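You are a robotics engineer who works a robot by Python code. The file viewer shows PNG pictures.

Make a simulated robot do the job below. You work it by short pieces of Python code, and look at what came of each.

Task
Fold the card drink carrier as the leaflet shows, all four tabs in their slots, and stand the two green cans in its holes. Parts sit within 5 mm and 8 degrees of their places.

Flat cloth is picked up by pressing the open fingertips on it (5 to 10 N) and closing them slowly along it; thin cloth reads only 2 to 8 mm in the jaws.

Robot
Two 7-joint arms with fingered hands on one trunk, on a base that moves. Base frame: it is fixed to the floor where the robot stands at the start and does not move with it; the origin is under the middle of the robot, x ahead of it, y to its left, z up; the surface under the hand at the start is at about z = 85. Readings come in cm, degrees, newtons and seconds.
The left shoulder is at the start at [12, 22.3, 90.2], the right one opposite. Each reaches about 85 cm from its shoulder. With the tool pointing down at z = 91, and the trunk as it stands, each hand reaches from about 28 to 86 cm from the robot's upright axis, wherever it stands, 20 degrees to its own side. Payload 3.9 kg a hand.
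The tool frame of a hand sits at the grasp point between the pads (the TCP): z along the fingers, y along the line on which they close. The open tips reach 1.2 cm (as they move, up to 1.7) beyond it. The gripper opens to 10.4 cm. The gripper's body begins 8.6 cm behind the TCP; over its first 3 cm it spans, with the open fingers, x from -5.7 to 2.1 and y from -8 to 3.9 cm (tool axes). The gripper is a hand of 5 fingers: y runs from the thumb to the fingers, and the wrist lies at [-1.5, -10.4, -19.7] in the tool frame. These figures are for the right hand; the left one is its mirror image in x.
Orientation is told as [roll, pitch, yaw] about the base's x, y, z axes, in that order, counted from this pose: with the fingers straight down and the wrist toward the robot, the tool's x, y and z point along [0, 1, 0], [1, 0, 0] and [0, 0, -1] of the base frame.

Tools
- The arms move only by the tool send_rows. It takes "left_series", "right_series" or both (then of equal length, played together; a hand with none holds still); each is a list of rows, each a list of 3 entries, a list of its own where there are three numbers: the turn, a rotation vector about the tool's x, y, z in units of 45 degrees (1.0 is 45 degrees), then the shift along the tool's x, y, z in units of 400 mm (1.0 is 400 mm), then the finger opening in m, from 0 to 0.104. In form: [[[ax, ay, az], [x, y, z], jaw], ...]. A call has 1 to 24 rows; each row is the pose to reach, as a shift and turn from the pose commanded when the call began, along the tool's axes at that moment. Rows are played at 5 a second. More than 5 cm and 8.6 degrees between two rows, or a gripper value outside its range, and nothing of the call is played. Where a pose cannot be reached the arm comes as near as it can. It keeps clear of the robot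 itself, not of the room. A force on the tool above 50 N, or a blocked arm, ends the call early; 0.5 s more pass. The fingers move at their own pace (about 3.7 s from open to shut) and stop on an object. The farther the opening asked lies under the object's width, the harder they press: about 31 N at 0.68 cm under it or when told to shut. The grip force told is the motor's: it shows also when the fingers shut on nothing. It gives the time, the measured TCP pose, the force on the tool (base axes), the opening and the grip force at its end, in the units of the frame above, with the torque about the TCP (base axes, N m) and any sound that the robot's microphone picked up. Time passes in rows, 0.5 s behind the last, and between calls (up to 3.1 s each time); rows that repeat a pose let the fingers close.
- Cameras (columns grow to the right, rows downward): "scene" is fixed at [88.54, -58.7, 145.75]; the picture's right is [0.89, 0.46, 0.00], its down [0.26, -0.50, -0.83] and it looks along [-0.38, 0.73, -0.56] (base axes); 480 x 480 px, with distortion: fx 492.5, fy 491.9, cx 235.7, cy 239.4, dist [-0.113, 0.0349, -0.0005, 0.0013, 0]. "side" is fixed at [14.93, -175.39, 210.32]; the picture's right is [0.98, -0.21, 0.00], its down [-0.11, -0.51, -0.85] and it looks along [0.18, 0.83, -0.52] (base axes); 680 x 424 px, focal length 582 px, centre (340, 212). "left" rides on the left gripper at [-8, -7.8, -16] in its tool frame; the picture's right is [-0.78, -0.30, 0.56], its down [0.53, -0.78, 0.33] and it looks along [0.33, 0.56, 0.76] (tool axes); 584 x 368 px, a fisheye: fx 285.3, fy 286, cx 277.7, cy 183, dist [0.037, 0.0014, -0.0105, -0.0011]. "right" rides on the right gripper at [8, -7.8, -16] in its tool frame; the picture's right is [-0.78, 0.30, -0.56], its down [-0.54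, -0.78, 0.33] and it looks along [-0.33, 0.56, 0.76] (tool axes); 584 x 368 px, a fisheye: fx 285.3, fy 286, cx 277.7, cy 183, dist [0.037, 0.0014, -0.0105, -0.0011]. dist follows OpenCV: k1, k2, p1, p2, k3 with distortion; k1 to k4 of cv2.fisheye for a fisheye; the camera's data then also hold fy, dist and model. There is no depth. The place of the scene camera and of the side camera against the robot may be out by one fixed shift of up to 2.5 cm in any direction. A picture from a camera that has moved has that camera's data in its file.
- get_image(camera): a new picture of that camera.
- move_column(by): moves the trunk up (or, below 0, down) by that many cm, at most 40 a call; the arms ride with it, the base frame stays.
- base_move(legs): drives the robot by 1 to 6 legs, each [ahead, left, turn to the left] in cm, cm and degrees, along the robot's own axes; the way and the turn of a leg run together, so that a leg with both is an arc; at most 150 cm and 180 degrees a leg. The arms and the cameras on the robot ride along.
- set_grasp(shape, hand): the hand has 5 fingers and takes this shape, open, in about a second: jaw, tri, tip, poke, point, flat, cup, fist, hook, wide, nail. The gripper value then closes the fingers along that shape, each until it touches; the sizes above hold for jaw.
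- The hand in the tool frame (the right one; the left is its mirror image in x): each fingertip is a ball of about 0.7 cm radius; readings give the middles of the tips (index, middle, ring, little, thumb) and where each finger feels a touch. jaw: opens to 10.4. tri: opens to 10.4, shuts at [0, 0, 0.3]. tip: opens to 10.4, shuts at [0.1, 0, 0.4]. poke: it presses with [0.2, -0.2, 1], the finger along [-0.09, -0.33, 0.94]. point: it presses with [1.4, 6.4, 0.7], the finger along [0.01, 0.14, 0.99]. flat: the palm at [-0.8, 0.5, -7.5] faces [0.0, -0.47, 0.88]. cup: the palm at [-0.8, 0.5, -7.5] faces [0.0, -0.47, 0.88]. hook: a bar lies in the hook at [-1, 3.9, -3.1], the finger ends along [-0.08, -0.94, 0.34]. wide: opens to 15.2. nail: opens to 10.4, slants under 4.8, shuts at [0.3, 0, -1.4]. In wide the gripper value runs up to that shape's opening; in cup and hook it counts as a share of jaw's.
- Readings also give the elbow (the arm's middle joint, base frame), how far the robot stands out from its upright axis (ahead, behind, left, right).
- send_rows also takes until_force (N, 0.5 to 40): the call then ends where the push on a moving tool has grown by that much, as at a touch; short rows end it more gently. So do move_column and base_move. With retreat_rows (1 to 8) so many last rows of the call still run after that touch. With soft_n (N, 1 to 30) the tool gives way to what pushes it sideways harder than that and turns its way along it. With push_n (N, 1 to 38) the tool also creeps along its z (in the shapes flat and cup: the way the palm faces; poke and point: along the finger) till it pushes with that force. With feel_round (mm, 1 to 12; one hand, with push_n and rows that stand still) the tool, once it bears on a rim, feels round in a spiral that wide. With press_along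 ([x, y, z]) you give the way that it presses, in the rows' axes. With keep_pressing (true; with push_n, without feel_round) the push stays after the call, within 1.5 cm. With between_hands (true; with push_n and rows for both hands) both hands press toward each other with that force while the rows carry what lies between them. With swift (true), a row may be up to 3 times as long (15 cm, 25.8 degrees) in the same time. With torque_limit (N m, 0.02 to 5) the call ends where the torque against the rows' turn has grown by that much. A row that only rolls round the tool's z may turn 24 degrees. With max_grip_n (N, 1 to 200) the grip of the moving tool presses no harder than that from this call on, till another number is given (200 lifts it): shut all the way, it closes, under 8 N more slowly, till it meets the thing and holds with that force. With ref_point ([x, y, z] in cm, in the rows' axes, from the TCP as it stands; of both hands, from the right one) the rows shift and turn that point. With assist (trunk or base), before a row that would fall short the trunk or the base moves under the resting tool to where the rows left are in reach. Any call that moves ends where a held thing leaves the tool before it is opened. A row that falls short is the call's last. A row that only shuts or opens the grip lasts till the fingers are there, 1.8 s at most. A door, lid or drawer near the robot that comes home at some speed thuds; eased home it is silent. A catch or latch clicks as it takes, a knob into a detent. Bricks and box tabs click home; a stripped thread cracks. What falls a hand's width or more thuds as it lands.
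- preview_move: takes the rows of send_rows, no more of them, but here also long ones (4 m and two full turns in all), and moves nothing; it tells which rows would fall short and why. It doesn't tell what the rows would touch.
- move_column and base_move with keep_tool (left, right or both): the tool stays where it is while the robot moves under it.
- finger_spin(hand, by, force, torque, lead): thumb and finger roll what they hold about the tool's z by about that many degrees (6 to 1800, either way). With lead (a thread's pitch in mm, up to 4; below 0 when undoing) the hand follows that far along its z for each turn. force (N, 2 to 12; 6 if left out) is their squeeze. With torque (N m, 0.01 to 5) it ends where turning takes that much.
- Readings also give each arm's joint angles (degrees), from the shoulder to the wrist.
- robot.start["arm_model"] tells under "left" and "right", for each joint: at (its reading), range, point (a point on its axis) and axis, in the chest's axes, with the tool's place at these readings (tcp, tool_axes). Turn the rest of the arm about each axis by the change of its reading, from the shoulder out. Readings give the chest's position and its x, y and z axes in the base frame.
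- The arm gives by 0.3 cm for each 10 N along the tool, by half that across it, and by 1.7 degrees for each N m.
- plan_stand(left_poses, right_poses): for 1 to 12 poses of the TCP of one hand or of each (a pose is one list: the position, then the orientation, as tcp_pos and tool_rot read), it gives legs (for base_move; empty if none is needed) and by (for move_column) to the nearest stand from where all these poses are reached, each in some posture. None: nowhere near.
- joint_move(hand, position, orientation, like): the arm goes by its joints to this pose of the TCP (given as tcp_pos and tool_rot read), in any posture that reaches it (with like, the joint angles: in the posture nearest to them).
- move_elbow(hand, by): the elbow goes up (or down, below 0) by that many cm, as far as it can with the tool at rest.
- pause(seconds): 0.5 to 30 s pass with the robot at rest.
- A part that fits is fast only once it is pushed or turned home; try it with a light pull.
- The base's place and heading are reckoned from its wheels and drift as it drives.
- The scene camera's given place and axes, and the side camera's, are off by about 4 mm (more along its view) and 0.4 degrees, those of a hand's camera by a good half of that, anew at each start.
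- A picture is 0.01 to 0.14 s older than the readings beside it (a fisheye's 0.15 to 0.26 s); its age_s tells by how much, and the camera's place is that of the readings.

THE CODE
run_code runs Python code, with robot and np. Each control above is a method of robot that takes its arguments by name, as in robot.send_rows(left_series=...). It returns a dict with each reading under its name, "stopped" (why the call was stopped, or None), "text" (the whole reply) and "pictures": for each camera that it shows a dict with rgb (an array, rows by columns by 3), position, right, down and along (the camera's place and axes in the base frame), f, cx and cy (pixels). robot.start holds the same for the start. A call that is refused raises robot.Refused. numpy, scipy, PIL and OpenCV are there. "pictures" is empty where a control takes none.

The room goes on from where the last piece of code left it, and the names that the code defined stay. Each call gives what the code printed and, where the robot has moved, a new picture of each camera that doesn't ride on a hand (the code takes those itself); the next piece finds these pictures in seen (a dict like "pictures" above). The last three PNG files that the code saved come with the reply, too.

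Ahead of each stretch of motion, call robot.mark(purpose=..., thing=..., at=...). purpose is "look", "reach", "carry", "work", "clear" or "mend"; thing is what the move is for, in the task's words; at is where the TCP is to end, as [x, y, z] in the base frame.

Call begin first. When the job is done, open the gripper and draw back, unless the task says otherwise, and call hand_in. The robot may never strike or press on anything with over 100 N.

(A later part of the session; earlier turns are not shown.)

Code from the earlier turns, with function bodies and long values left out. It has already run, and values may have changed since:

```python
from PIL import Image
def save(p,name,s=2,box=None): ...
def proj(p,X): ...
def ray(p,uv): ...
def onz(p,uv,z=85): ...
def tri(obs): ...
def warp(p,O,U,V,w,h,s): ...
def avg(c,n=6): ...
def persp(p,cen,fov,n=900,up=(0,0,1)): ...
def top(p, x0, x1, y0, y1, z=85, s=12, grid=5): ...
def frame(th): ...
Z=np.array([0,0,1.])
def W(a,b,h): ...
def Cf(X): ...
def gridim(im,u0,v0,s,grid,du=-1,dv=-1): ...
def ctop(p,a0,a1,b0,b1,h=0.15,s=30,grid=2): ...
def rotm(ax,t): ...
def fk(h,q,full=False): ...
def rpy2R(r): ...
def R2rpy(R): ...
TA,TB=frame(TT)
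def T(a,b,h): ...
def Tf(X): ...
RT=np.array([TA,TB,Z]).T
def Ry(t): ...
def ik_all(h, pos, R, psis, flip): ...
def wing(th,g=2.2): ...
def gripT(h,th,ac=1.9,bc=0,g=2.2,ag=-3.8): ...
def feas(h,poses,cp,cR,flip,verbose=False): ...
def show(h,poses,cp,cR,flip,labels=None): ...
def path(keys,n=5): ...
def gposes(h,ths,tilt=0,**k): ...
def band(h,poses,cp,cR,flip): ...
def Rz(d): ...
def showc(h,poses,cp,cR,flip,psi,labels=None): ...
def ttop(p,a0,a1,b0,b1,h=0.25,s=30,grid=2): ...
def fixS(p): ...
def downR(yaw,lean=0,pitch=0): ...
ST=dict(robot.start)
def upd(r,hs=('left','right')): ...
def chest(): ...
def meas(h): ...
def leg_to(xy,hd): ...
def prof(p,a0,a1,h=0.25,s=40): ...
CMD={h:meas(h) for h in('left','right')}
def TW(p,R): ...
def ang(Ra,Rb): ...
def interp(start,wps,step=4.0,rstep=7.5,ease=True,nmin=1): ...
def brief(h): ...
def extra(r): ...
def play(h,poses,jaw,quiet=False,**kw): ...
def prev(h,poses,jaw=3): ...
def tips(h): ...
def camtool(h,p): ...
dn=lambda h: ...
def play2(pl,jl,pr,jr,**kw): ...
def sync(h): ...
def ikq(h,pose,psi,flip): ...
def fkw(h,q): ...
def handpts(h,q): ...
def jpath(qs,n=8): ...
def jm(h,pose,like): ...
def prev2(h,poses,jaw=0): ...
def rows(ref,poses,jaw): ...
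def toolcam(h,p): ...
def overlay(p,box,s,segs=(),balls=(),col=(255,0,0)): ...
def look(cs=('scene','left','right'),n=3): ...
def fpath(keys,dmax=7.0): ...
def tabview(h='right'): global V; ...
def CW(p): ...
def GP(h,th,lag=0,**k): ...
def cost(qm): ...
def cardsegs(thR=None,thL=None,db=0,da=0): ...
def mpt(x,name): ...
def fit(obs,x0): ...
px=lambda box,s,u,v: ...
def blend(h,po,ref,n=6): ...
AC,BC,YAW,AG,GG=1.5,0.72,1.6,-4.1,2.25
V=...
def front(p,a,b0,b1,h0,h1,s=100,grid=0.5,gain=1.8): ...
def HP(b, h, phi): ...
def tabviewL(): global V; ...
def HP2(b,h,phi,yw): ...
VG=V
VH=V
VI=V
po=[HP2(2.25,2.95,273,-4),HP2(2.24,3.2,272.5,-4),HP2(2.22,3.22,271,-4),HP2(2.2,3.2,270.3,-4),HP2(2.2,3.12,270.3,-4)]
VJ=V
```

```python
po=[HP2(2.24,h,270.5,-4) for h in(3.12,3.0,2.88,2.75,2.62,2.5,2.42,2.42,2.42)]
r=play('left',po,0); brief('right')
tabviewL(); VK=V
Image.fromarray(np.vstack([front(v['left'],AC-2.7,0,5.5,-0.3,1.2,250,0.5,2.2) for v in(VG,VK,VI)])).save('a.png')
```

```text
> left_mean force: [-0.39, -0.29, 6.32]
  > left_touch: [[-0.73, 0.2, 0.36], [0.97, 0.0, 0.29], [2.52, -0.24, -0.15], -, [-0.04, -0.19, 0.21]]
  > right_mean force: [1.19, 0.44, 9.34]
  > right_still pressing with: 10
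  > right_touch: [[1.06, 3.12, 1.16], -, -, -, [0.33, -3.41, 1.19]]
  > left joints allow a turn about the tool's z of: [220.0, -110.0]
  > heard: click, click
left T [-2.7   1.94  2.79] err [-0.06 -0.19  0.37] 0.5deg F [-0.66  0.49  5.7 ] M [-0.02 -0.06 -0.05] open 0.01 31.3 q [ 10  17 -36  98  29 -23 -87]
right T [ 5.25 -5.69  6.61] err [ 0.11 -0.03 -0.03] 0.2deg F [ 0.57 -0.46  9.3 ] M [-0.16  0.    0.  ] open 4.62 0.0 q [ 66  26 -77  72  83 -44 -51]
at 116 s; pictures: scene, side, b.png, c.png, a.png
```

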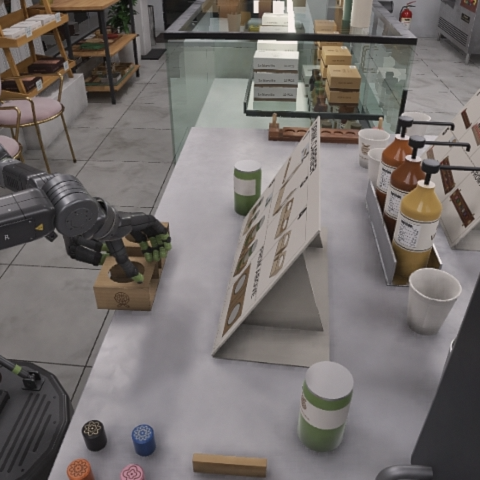

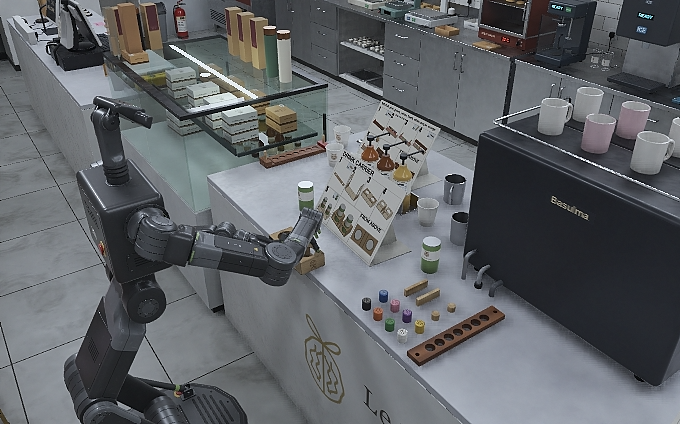

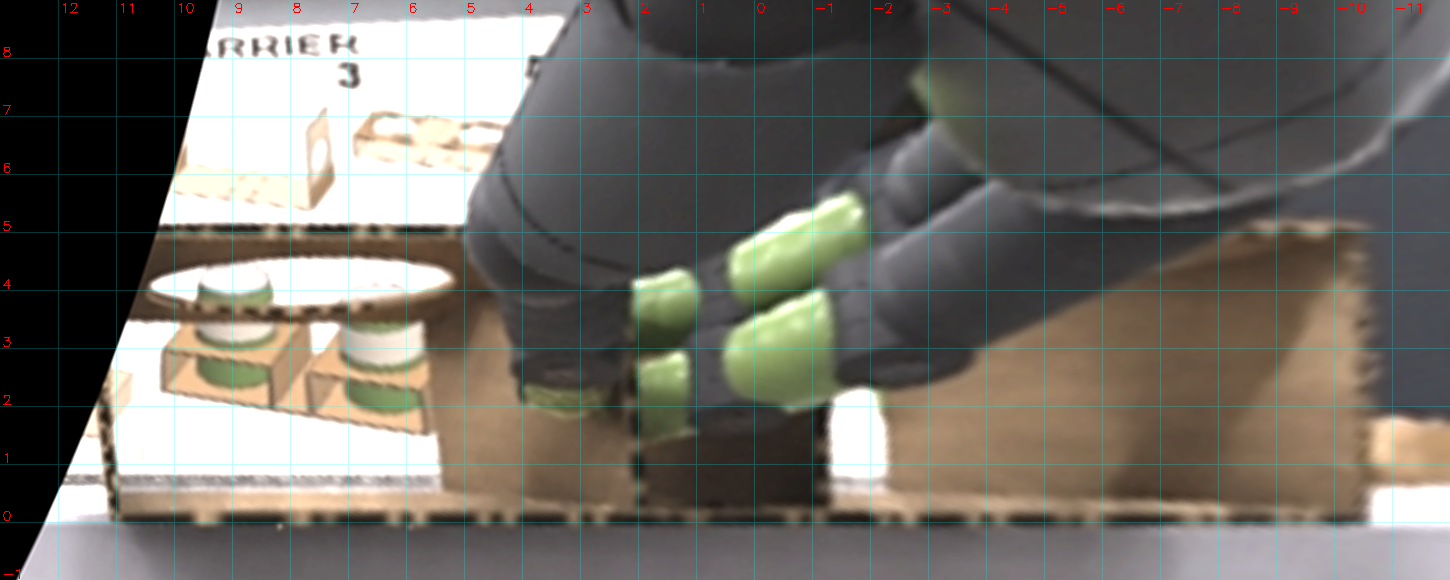

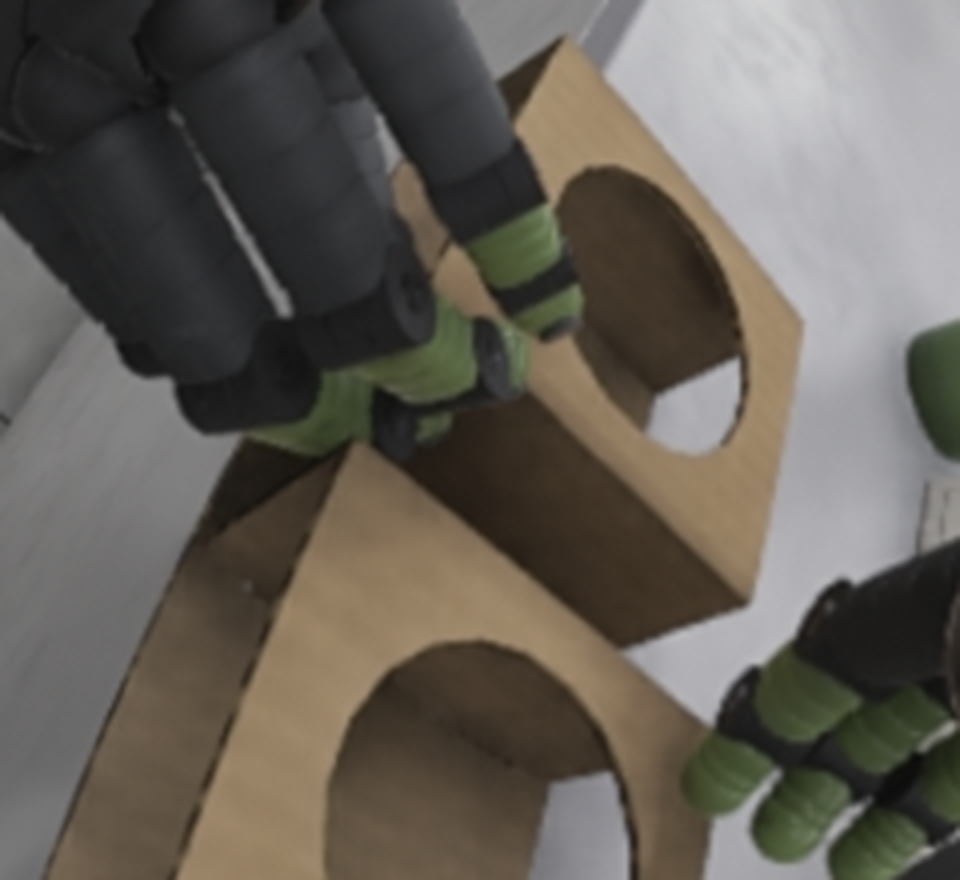

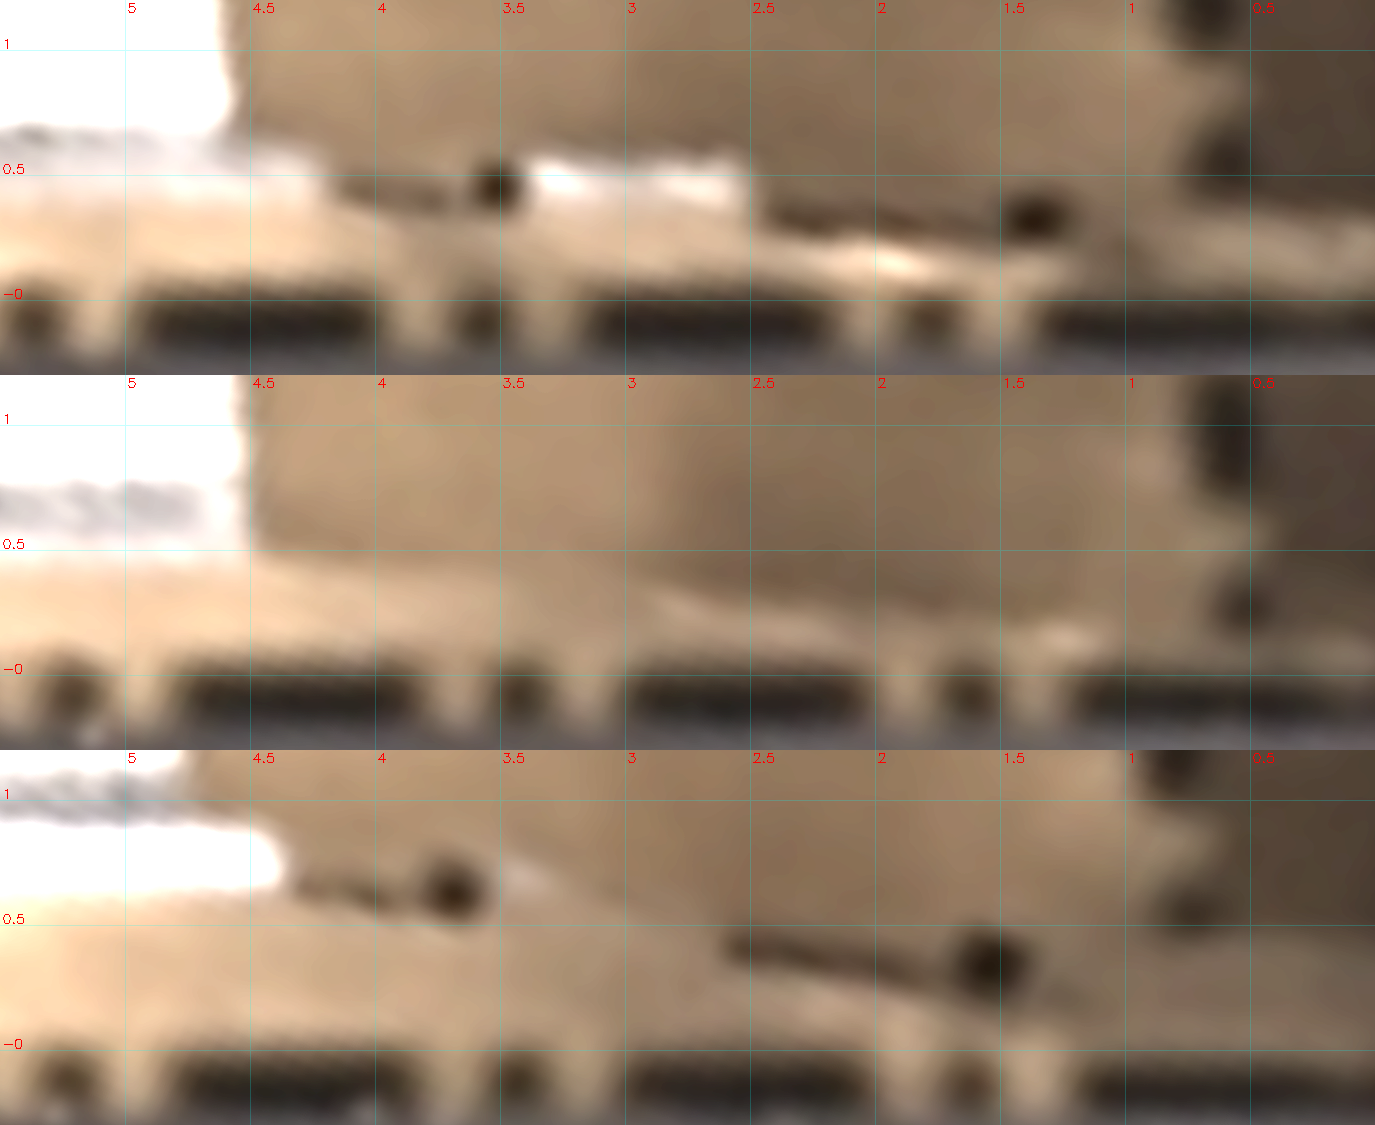

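```python
V=look(n=6)
Image.fromarray(np.vstack([front(V['left'],AC-5.1,-12,13,-1,6.5,58,1),front(V['right'],AC-5.1,-12,13,-1,6.5,58,1)])).save('b.png')
Image.fromarray(np.hstack([ttop(V[c],-6,9,-12,13,5.3,s=30,grid=1) for c in ('right','scene')])).save('c.png')
```

```text
at 116 s; pictures: b.png, c.png
```

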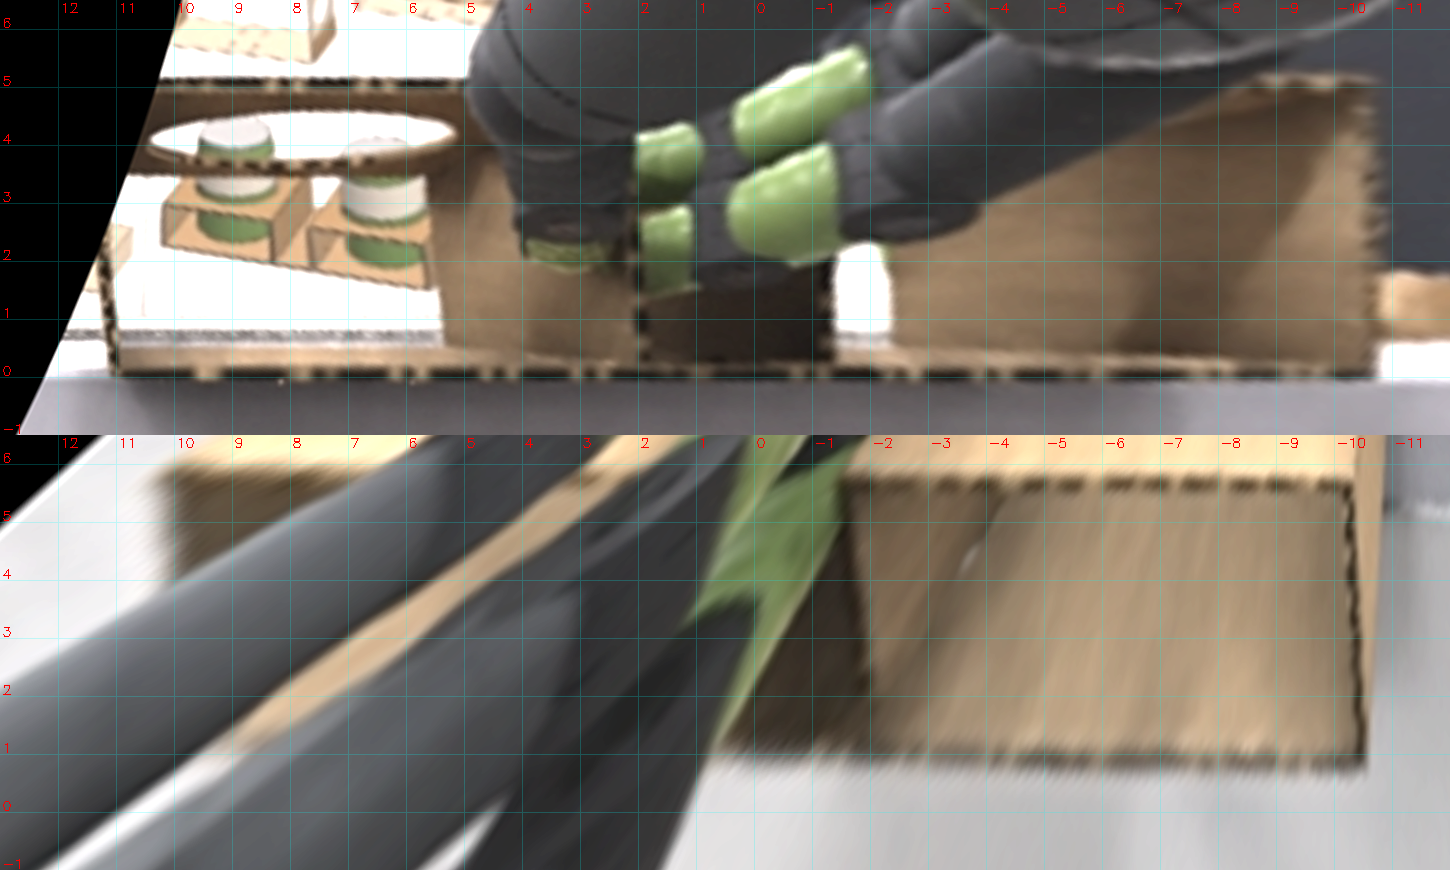

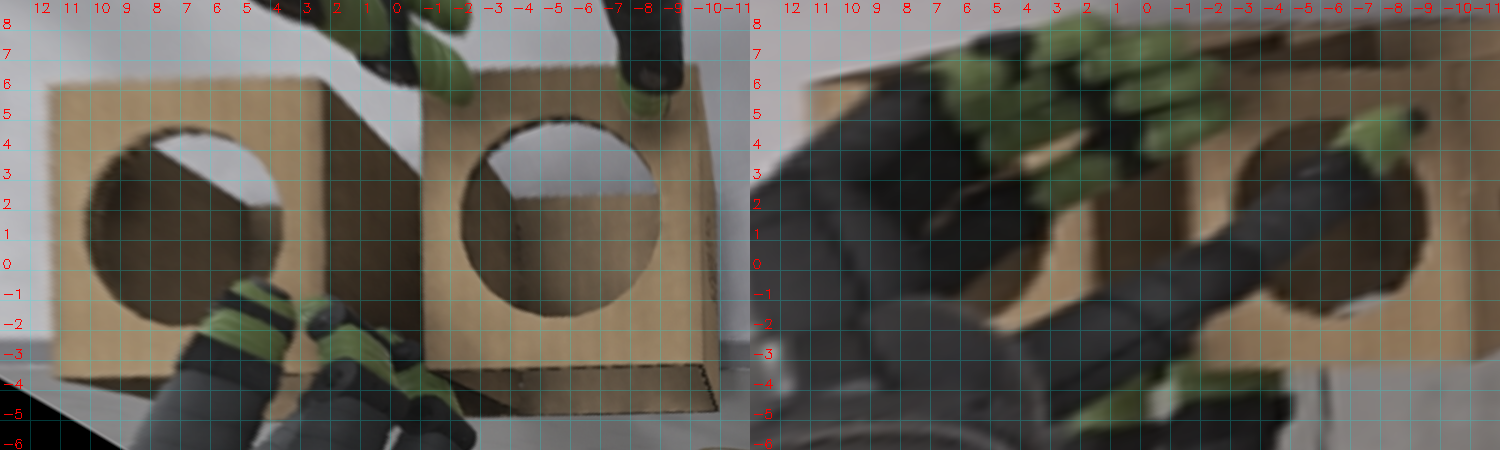

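```python
robot.mark(purpose='work',thing='card drink carrier',at=(CMD['left'][0]-0.35*TB).tolist())
pl0,Rl=CMD['left']; pr0,Rr=CMD['right']
s=[0.3,0.65,0.9,1]
r=play2([(pl0-0.35*x*TB,Rl) for x in s],0,[(pr0-0.32*x*TB,Rr) for x in s],4.6)
V=look(n=6)
Image.fromarray(np.vstack([front(V['left'],AC-5.1,-12,13,-1,6.5,58,1),front(V['right'],AC-4.9,-12,13,-1,6.5,58,1)])).save('b.png')
```

```text
> left_touch: [[-0.73, 0.16, 0.32], [1.07, -0.04, 0.29], [2.44, -0.31, -0.05], -, [0.0, -0.19, 0.25]]
  > right_touch: [[1.0, 3.17, 1.2], -, -, -, [0.32, -3.26, 1.15]]
  > left joints allow a turn about the tool's z of: [220.0, -110.0]
  > right joints allow a turn about the tool's z of: [180.0, -70.0]
left T [-2.69  1.9   2.79] err [-0.05  0.12  0.37] 0.5deg F [-1.57  4.02  6.8 ] M [-0.09 -0.08 -0.02] open 0.01 30.5 q [ 10  17 -36  98  28 -23 -87]
right T [ 5.23 -5.89  6.69] err [0.09 0.09 0.05] 0.2deg F [1.09 0.52 7.8 ] M [-0.2  -0.02  0.  ] open 4.52 0.2 q [ 66  26 -76  72  83 -44 -52]
at 117 s; pictures: scene, side, b.png
```

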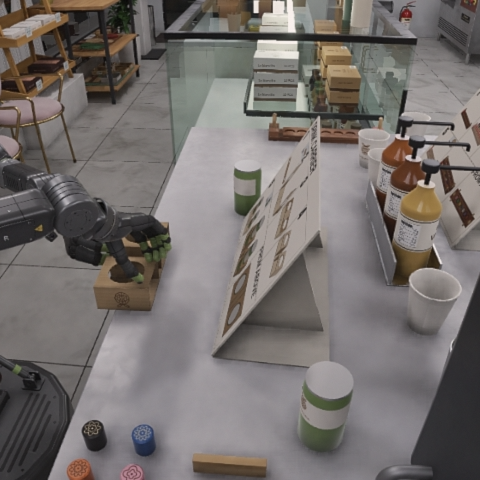

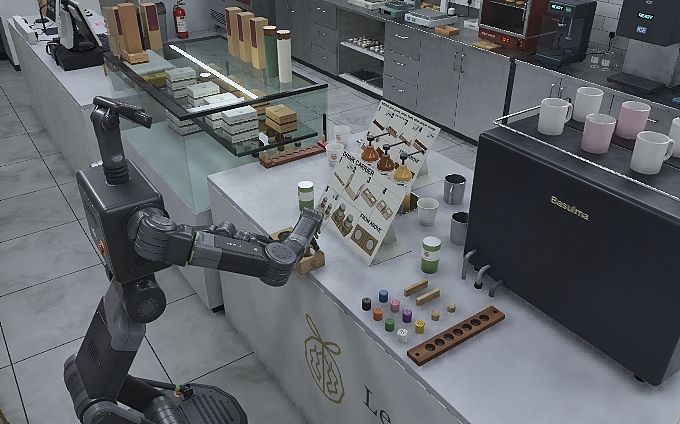

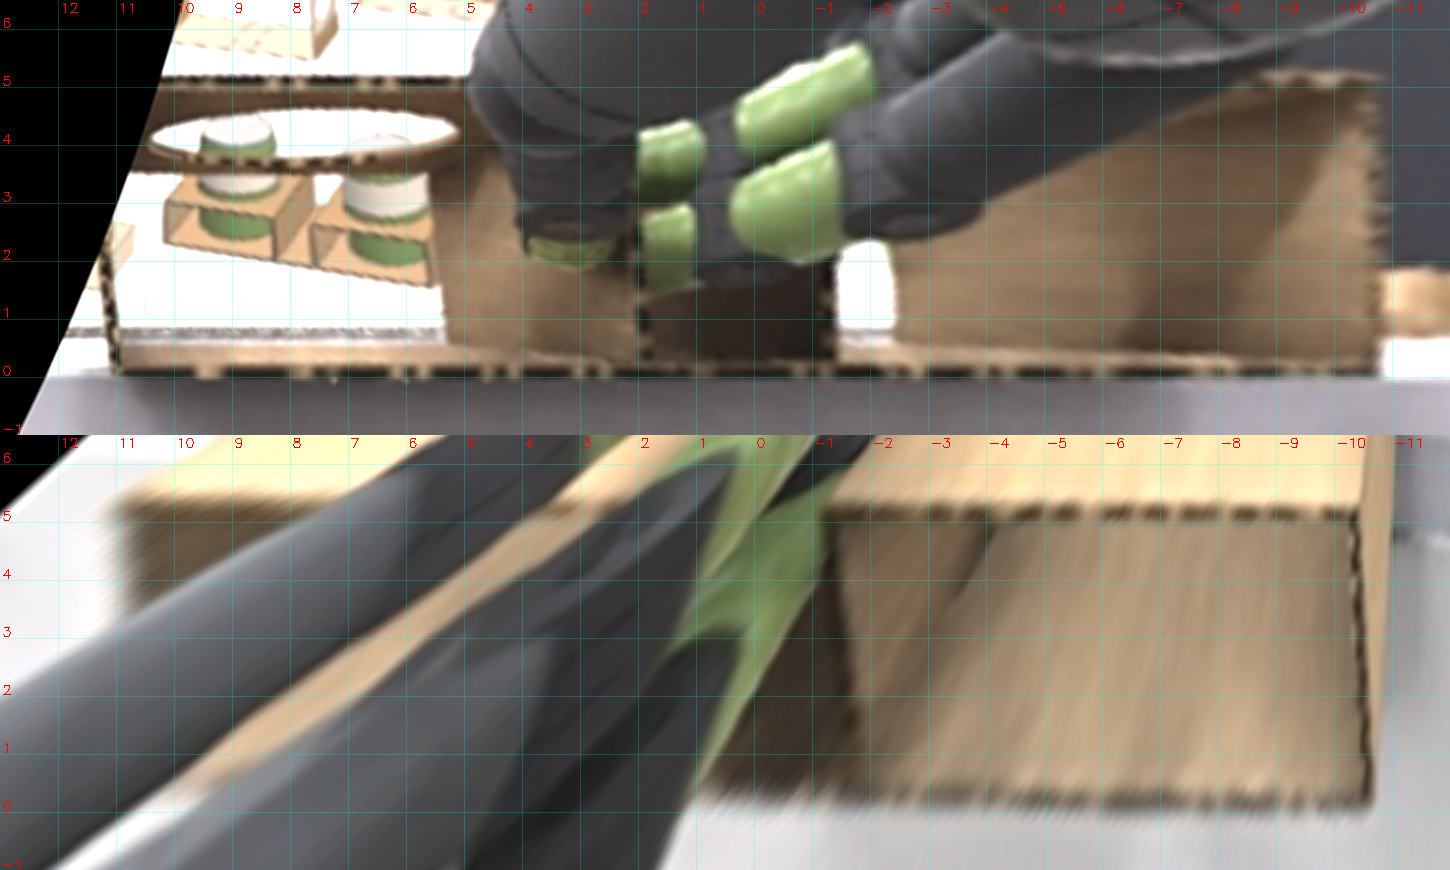

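```python
V0=V
pl0,Rl=CMD['left']; pr0,Rr=CMD['right']
s=[0.3,0.65,0.9,1,1,1]
r=play2([(pl0-0.4*x*TB,Rl) for x in s],0,[(pr0-0.2*x*TB-0.15*x*Z,Rr) for x in s],4.6)
V=look(n=6)
Image.fromarray(np.vstack([front(v['left'],AC-5.1,-12,13,-1,6.5,58,1) for v in(V0,V)]+[front(V['right'],AC-4.9,-12,13,-1,6.5,58,1)])).save('b.png')
print(Tf(V['left']['position']))
```

```text
> left_mean force: [-4.06, 4.32, 7.19]
  > left_touch: [[-0.73, 0.23, 0.32], [0.94, 0.0, 0.27], [2.41, -0.28, -0.09], -, [0.0, -0.24, 0.34]]
  > right_mean force: [1.29, 2.13, 9.49]
  > right_touch: [[1.03, 3.17, 1.15], -, -, -, [0.34, -3.42, 1.2]]
  > left joints allow a turn about the tool's z of: [220.0, -110.0]
  > right joints allow a turn about the tool's z of: [180.0, -70.0]
left T [-2.65  1.69  2.93] err [-0.01  0.32  0.51] 0.6deg F [-1.85  4.9   8.1 ] M [-0.08 -0.08 -0.02] open 0.01 31.1 q [ 10  16 -36  98  28 -23 -87]
right T [ 5.23 -6.07  6.64] err [0.09 0.1  0.15] 0.2deg F [ 2.52  0.57 10.  ] M [-0.13  0.01  0.  ] open 4.58 0.1 q [ 65  27 -76  72  83 -44 -52]
[-20.16  10.1    0.96]
at 118 s; pictures: scene, side, b.png
```

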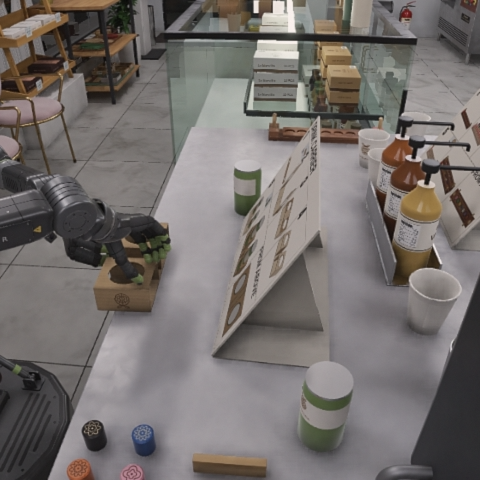

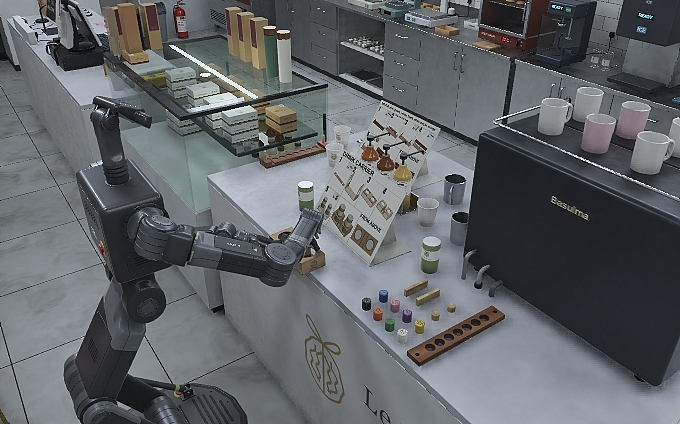

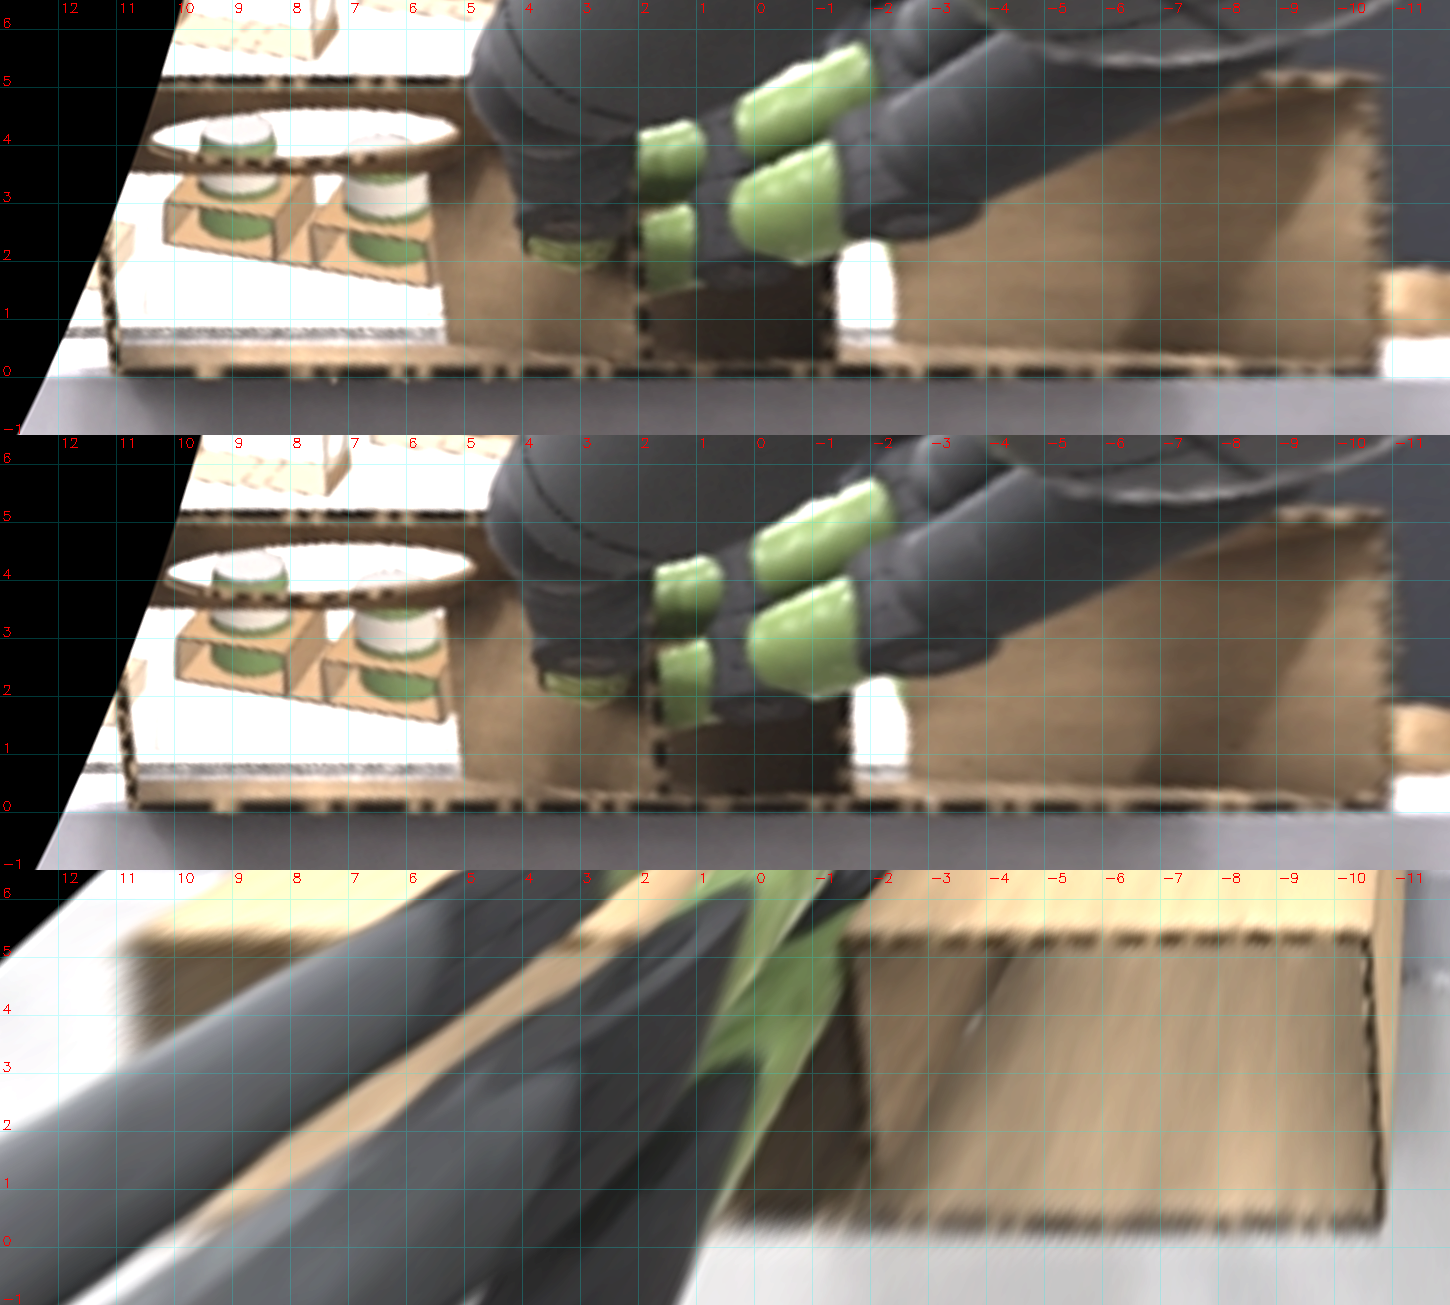

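```python
pl0,Rl=CMD['left']; pr0,Rr=CMD['right']; print(Tf(pl0))
pl1=T(Tf(pl0)[0],Tf(pl0)[1]+0.25,2.8)
robot.mark(purpose='carry',thing='card drink carrier',at=(pl1+9.3*TA).tolist())
fw=[0,0,0,0,0.3,0.9,1.8,2.9,4.1,5.4,6.6,7.7,8.6,9.1,9.3]
PL=[(pl0+(pl1-pl0)*min(1,(i+1)/2)+f*TA+0.03*f*TB,Rl) for i,f in enumerate(fw)]
up=interp((pr0,Rr),[(pr0+2*Z,Rr),(pr0+6*Z+0.5*TA-2*TB,Rr),(T(10,-15,20),RT@downR(65,-15,0))],nmin=len(fw)-2)
PR=[(pr0,Rr)]*2+up; print(len(PL),len(PR))
if prev('left',PL,0) and prev('right',PR):
    r=play2(PL,0,PR,np.r_[[4.6]*6,np.linspace(5,9,len(fw)-6)])
sync('right')
V=look(n=4)
Image.fromarray(np.hstack([ttop(V[c],2,19,-12,13,5.3,s=30,grid=1) for c in ('right','scene')])).save('c.png'); save(V['right'],'a.png')
```

```text
[-2.64  1.37  2.42]
15 15
every row is in reach
every row is in reach
  > left_touch: [[-0.63, 0.18, 0.43], [0.98, -0.01, 0.3], [2.41, -0.31, -0.09], -, [-0.04, -0.21, 0.25]]
  > left joints allow a turn about the tool's z of: [210.0, -120.0]
  > right joints allow a turn about the tool's z of: [170.0, -40.0]
left T [6.74 1.78 2.85] err [ 0.08 -0.12  0.05] 0.3deg F [-1.5  0.3  2.6] M [-0.09 -0.05 -0.02] open 0.01 31.3 q [ 29  16 -44  78  44 -16 -91]
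right T [ 10.03 -15.29  19.28] err [ 0.03 -0.29 -0.72] 0.5deg F [0.17 0.15 0.6 ] M [ 0.03 -0.01 -0.01] open 9.14 0.1 q [ 79  31 -73  66  87 -58 -40]
sync right [ 10.1  -15.23  19.31] d [ 0.1  -0.23 -0.69] 0.35
at 121 s; pictures: scene, side, c.png, a.png
```

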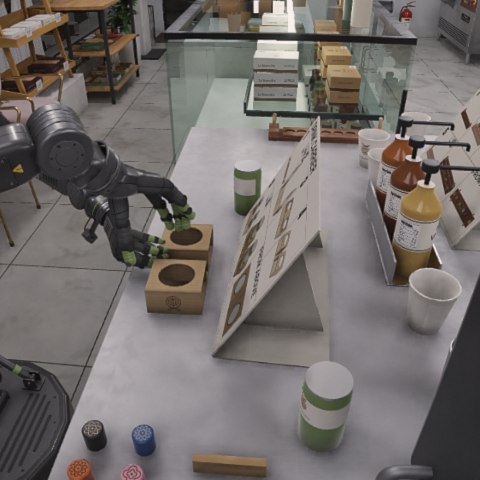

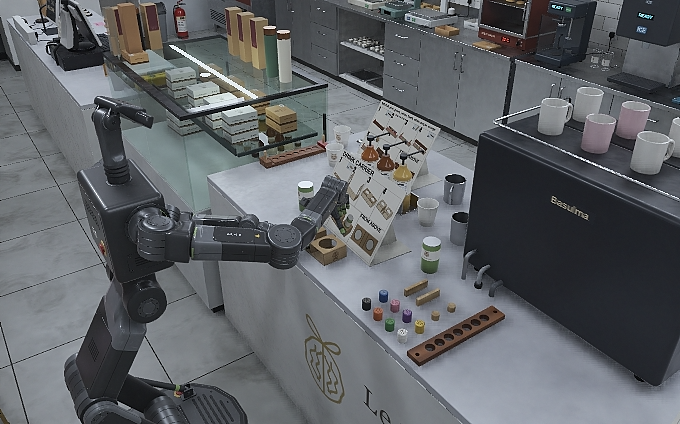

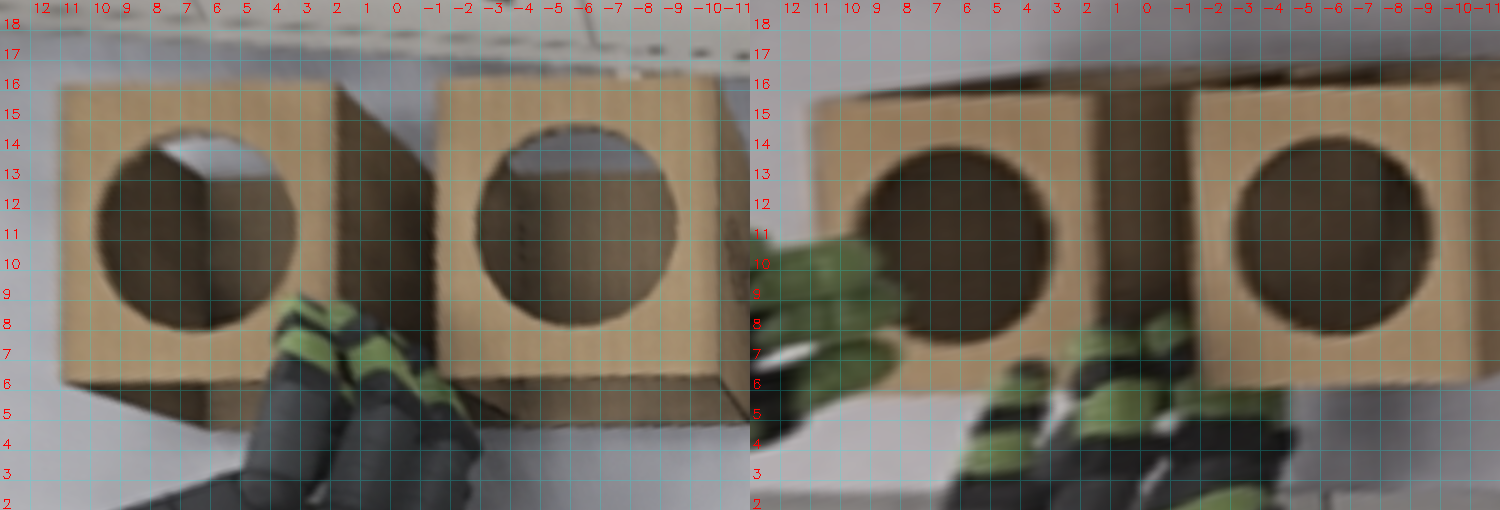

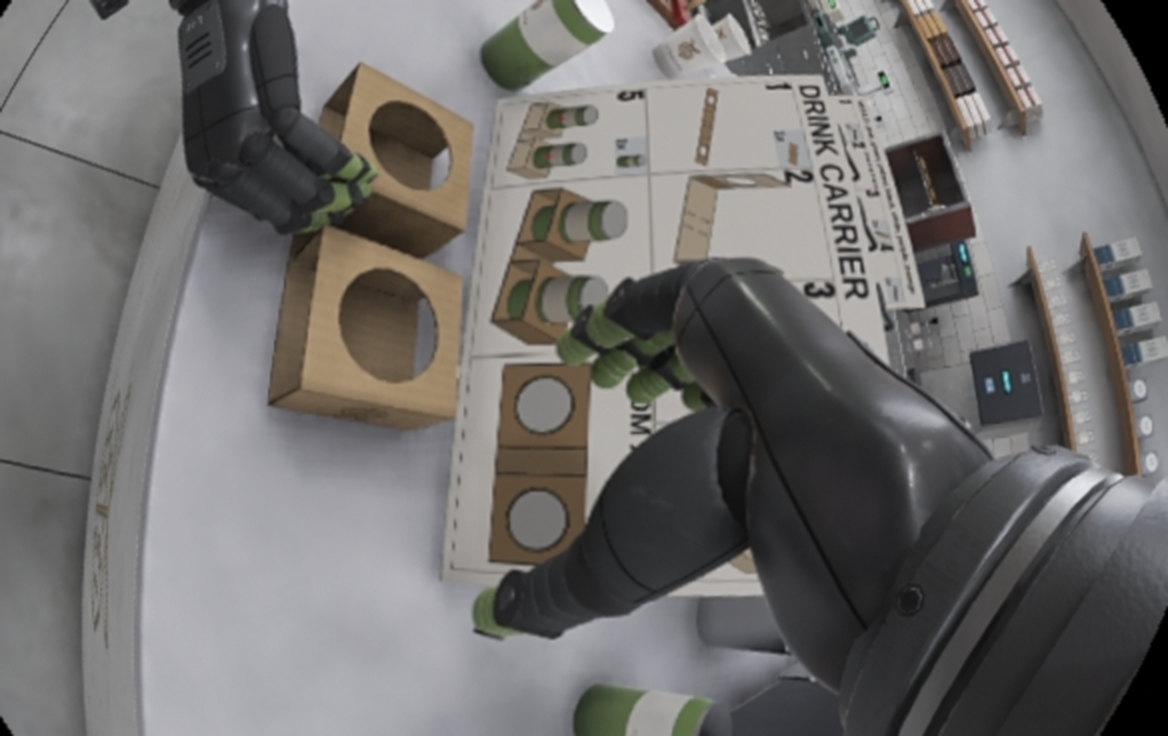

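```python
VR=V
p,R=CMD['left']
robot.mark(purpose='clear',thing='card drink carrier',at=(p-7*TA+2.5*Z).tolist())
seq=[(0.5,0.05,0,0.05),(1.0,0.25,0,0.1),(1.5,0.45,0.05,0.1),(2.0,0.65,0.15,0.1),(2.4,0.85,0.4,0.1),(2.4,0.9,1.0,0.1),(2.4,0.9,2.0,0.15),(2.4,0.8,3.4,0.4),(2.4,0.3,5,1.2),(2.4,-0.3,6.3,2.2),(2.4,-0.6,7,3.0)]
r=play('left',[(p+b*TB-a*TA+h*Z,R) for j,b,a,h in seq],[s[0] for s in seq])
V=look(n=8)
Image.fromarray(np.hstack([ttop(V[c],2,19,-12,13,5.3,s=30,grid=1) for c in ('right','scene')])).save('c.png')
AC,BC,YAW=11.1,0.0,1.0
Image.fromarray(np.vstack([front(V[c],AC-5,-12,13,-1,7,58,1,1.5) for c in('left','right')])).save('b.png')
```

```text
> left joints allow a turn about the tool's z of: [220.0, -100.0]
left T [-0.3   1.43  5.85] err [0.05 0.13 0.05] 0.2deg F [-0.59 -0.62  0.4 ] M [-0.03 -0.01  0.  ] open 2.63 0.0 q [ 15  16 -35  98  28 -28 -84]
at 125 s; pictures: scene, side, c.png, b.png
```

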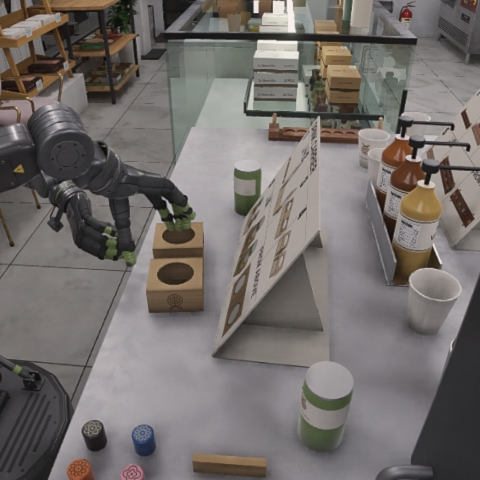

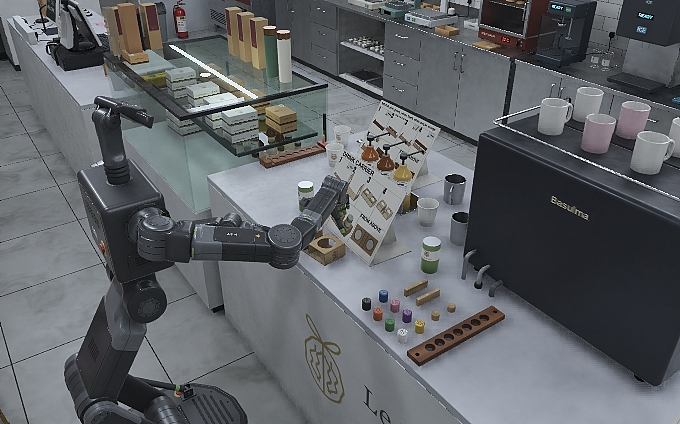

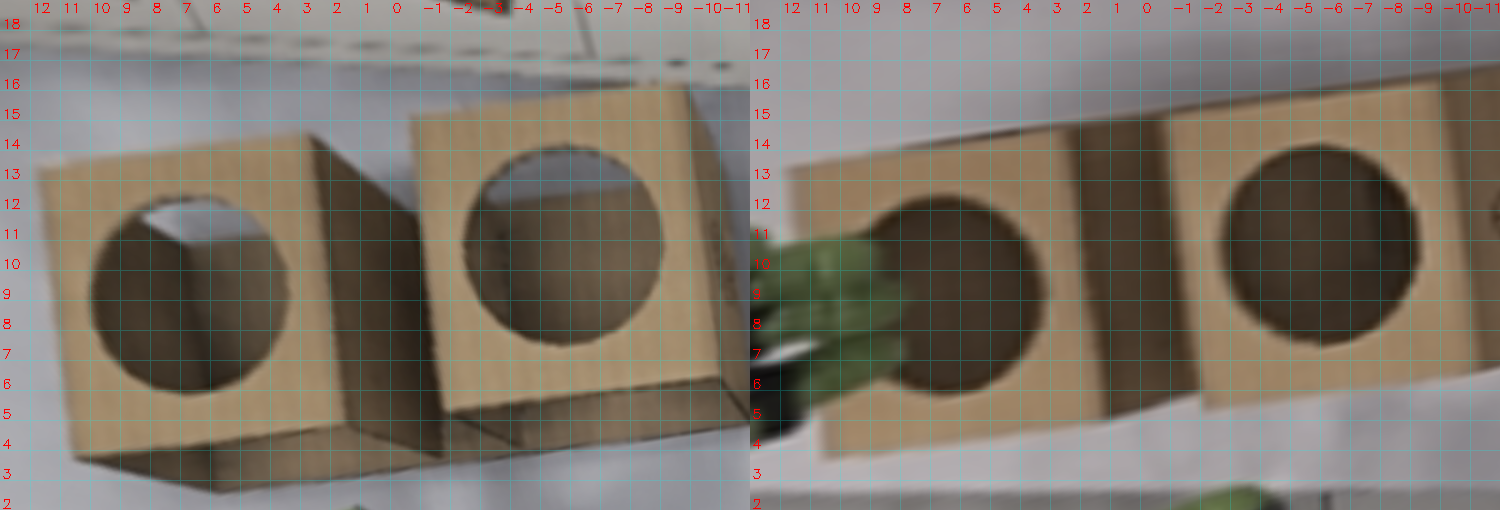

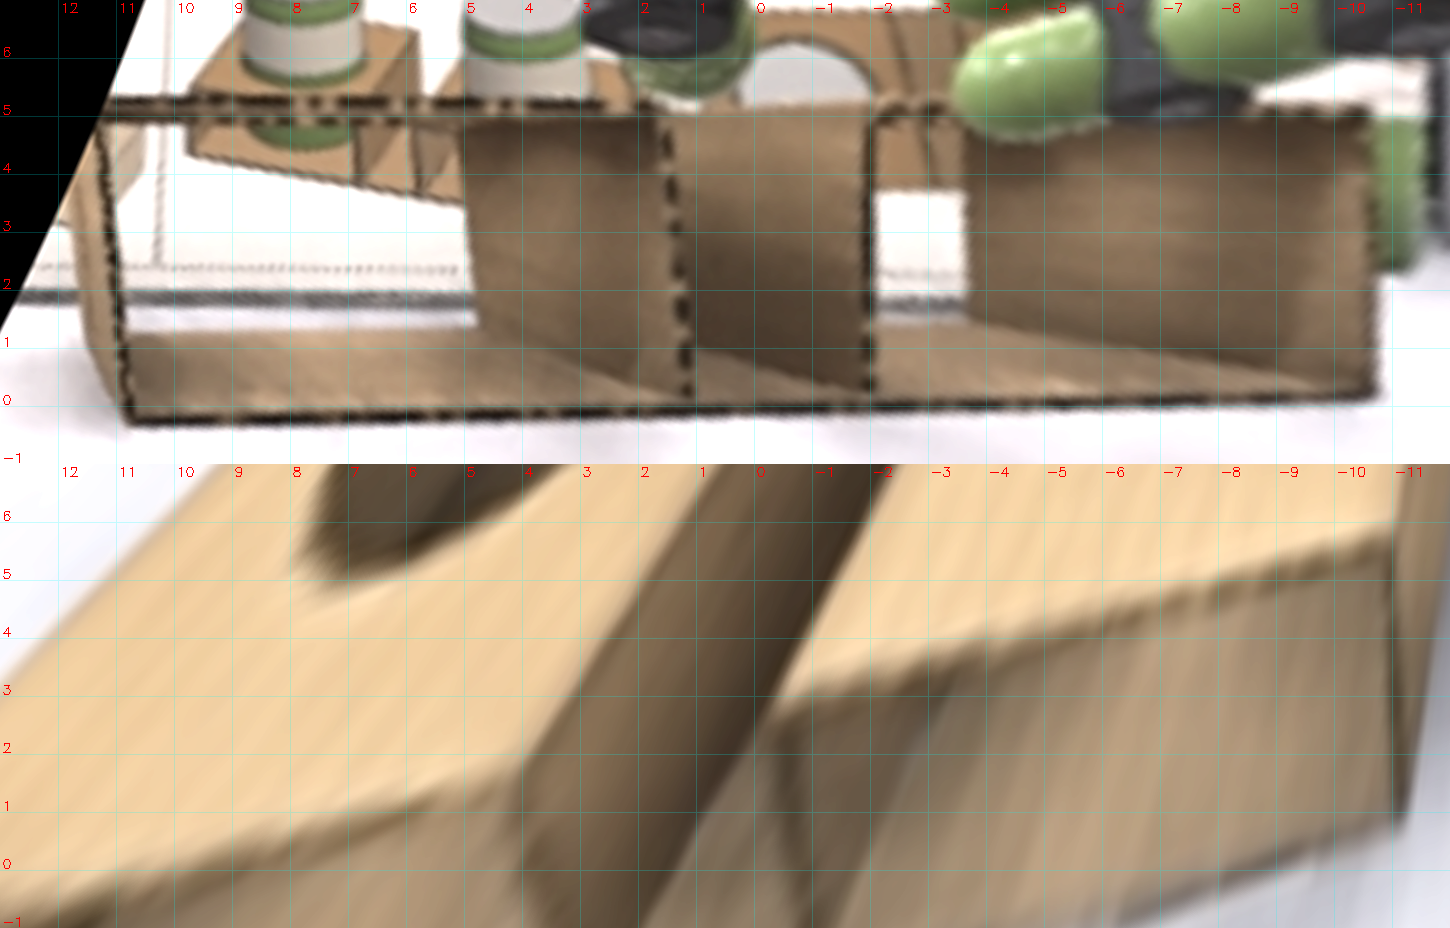

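```python
AC,BC,YAW=10.0,0.15,7.7
Image.fromarray(np.vstack([front(V['left'],AC-4.95,-1,12.5,-0.5,6,105,0.5,1.5),front(V['left'],AC-4.95,-12,1.5,-0.5,6,105,0.5,1.5)])).save('b.png')
Image.fromarray(np.vstack([front(V['left'],AC+4.95,-12,13,-1,7,58,1,1.5),front(V['right'],AC-4.95,-12,13,-1,7,58,1,1.5)])).save('c.png')
```

```text
at 125 s; pictures: b.png, c.png
```

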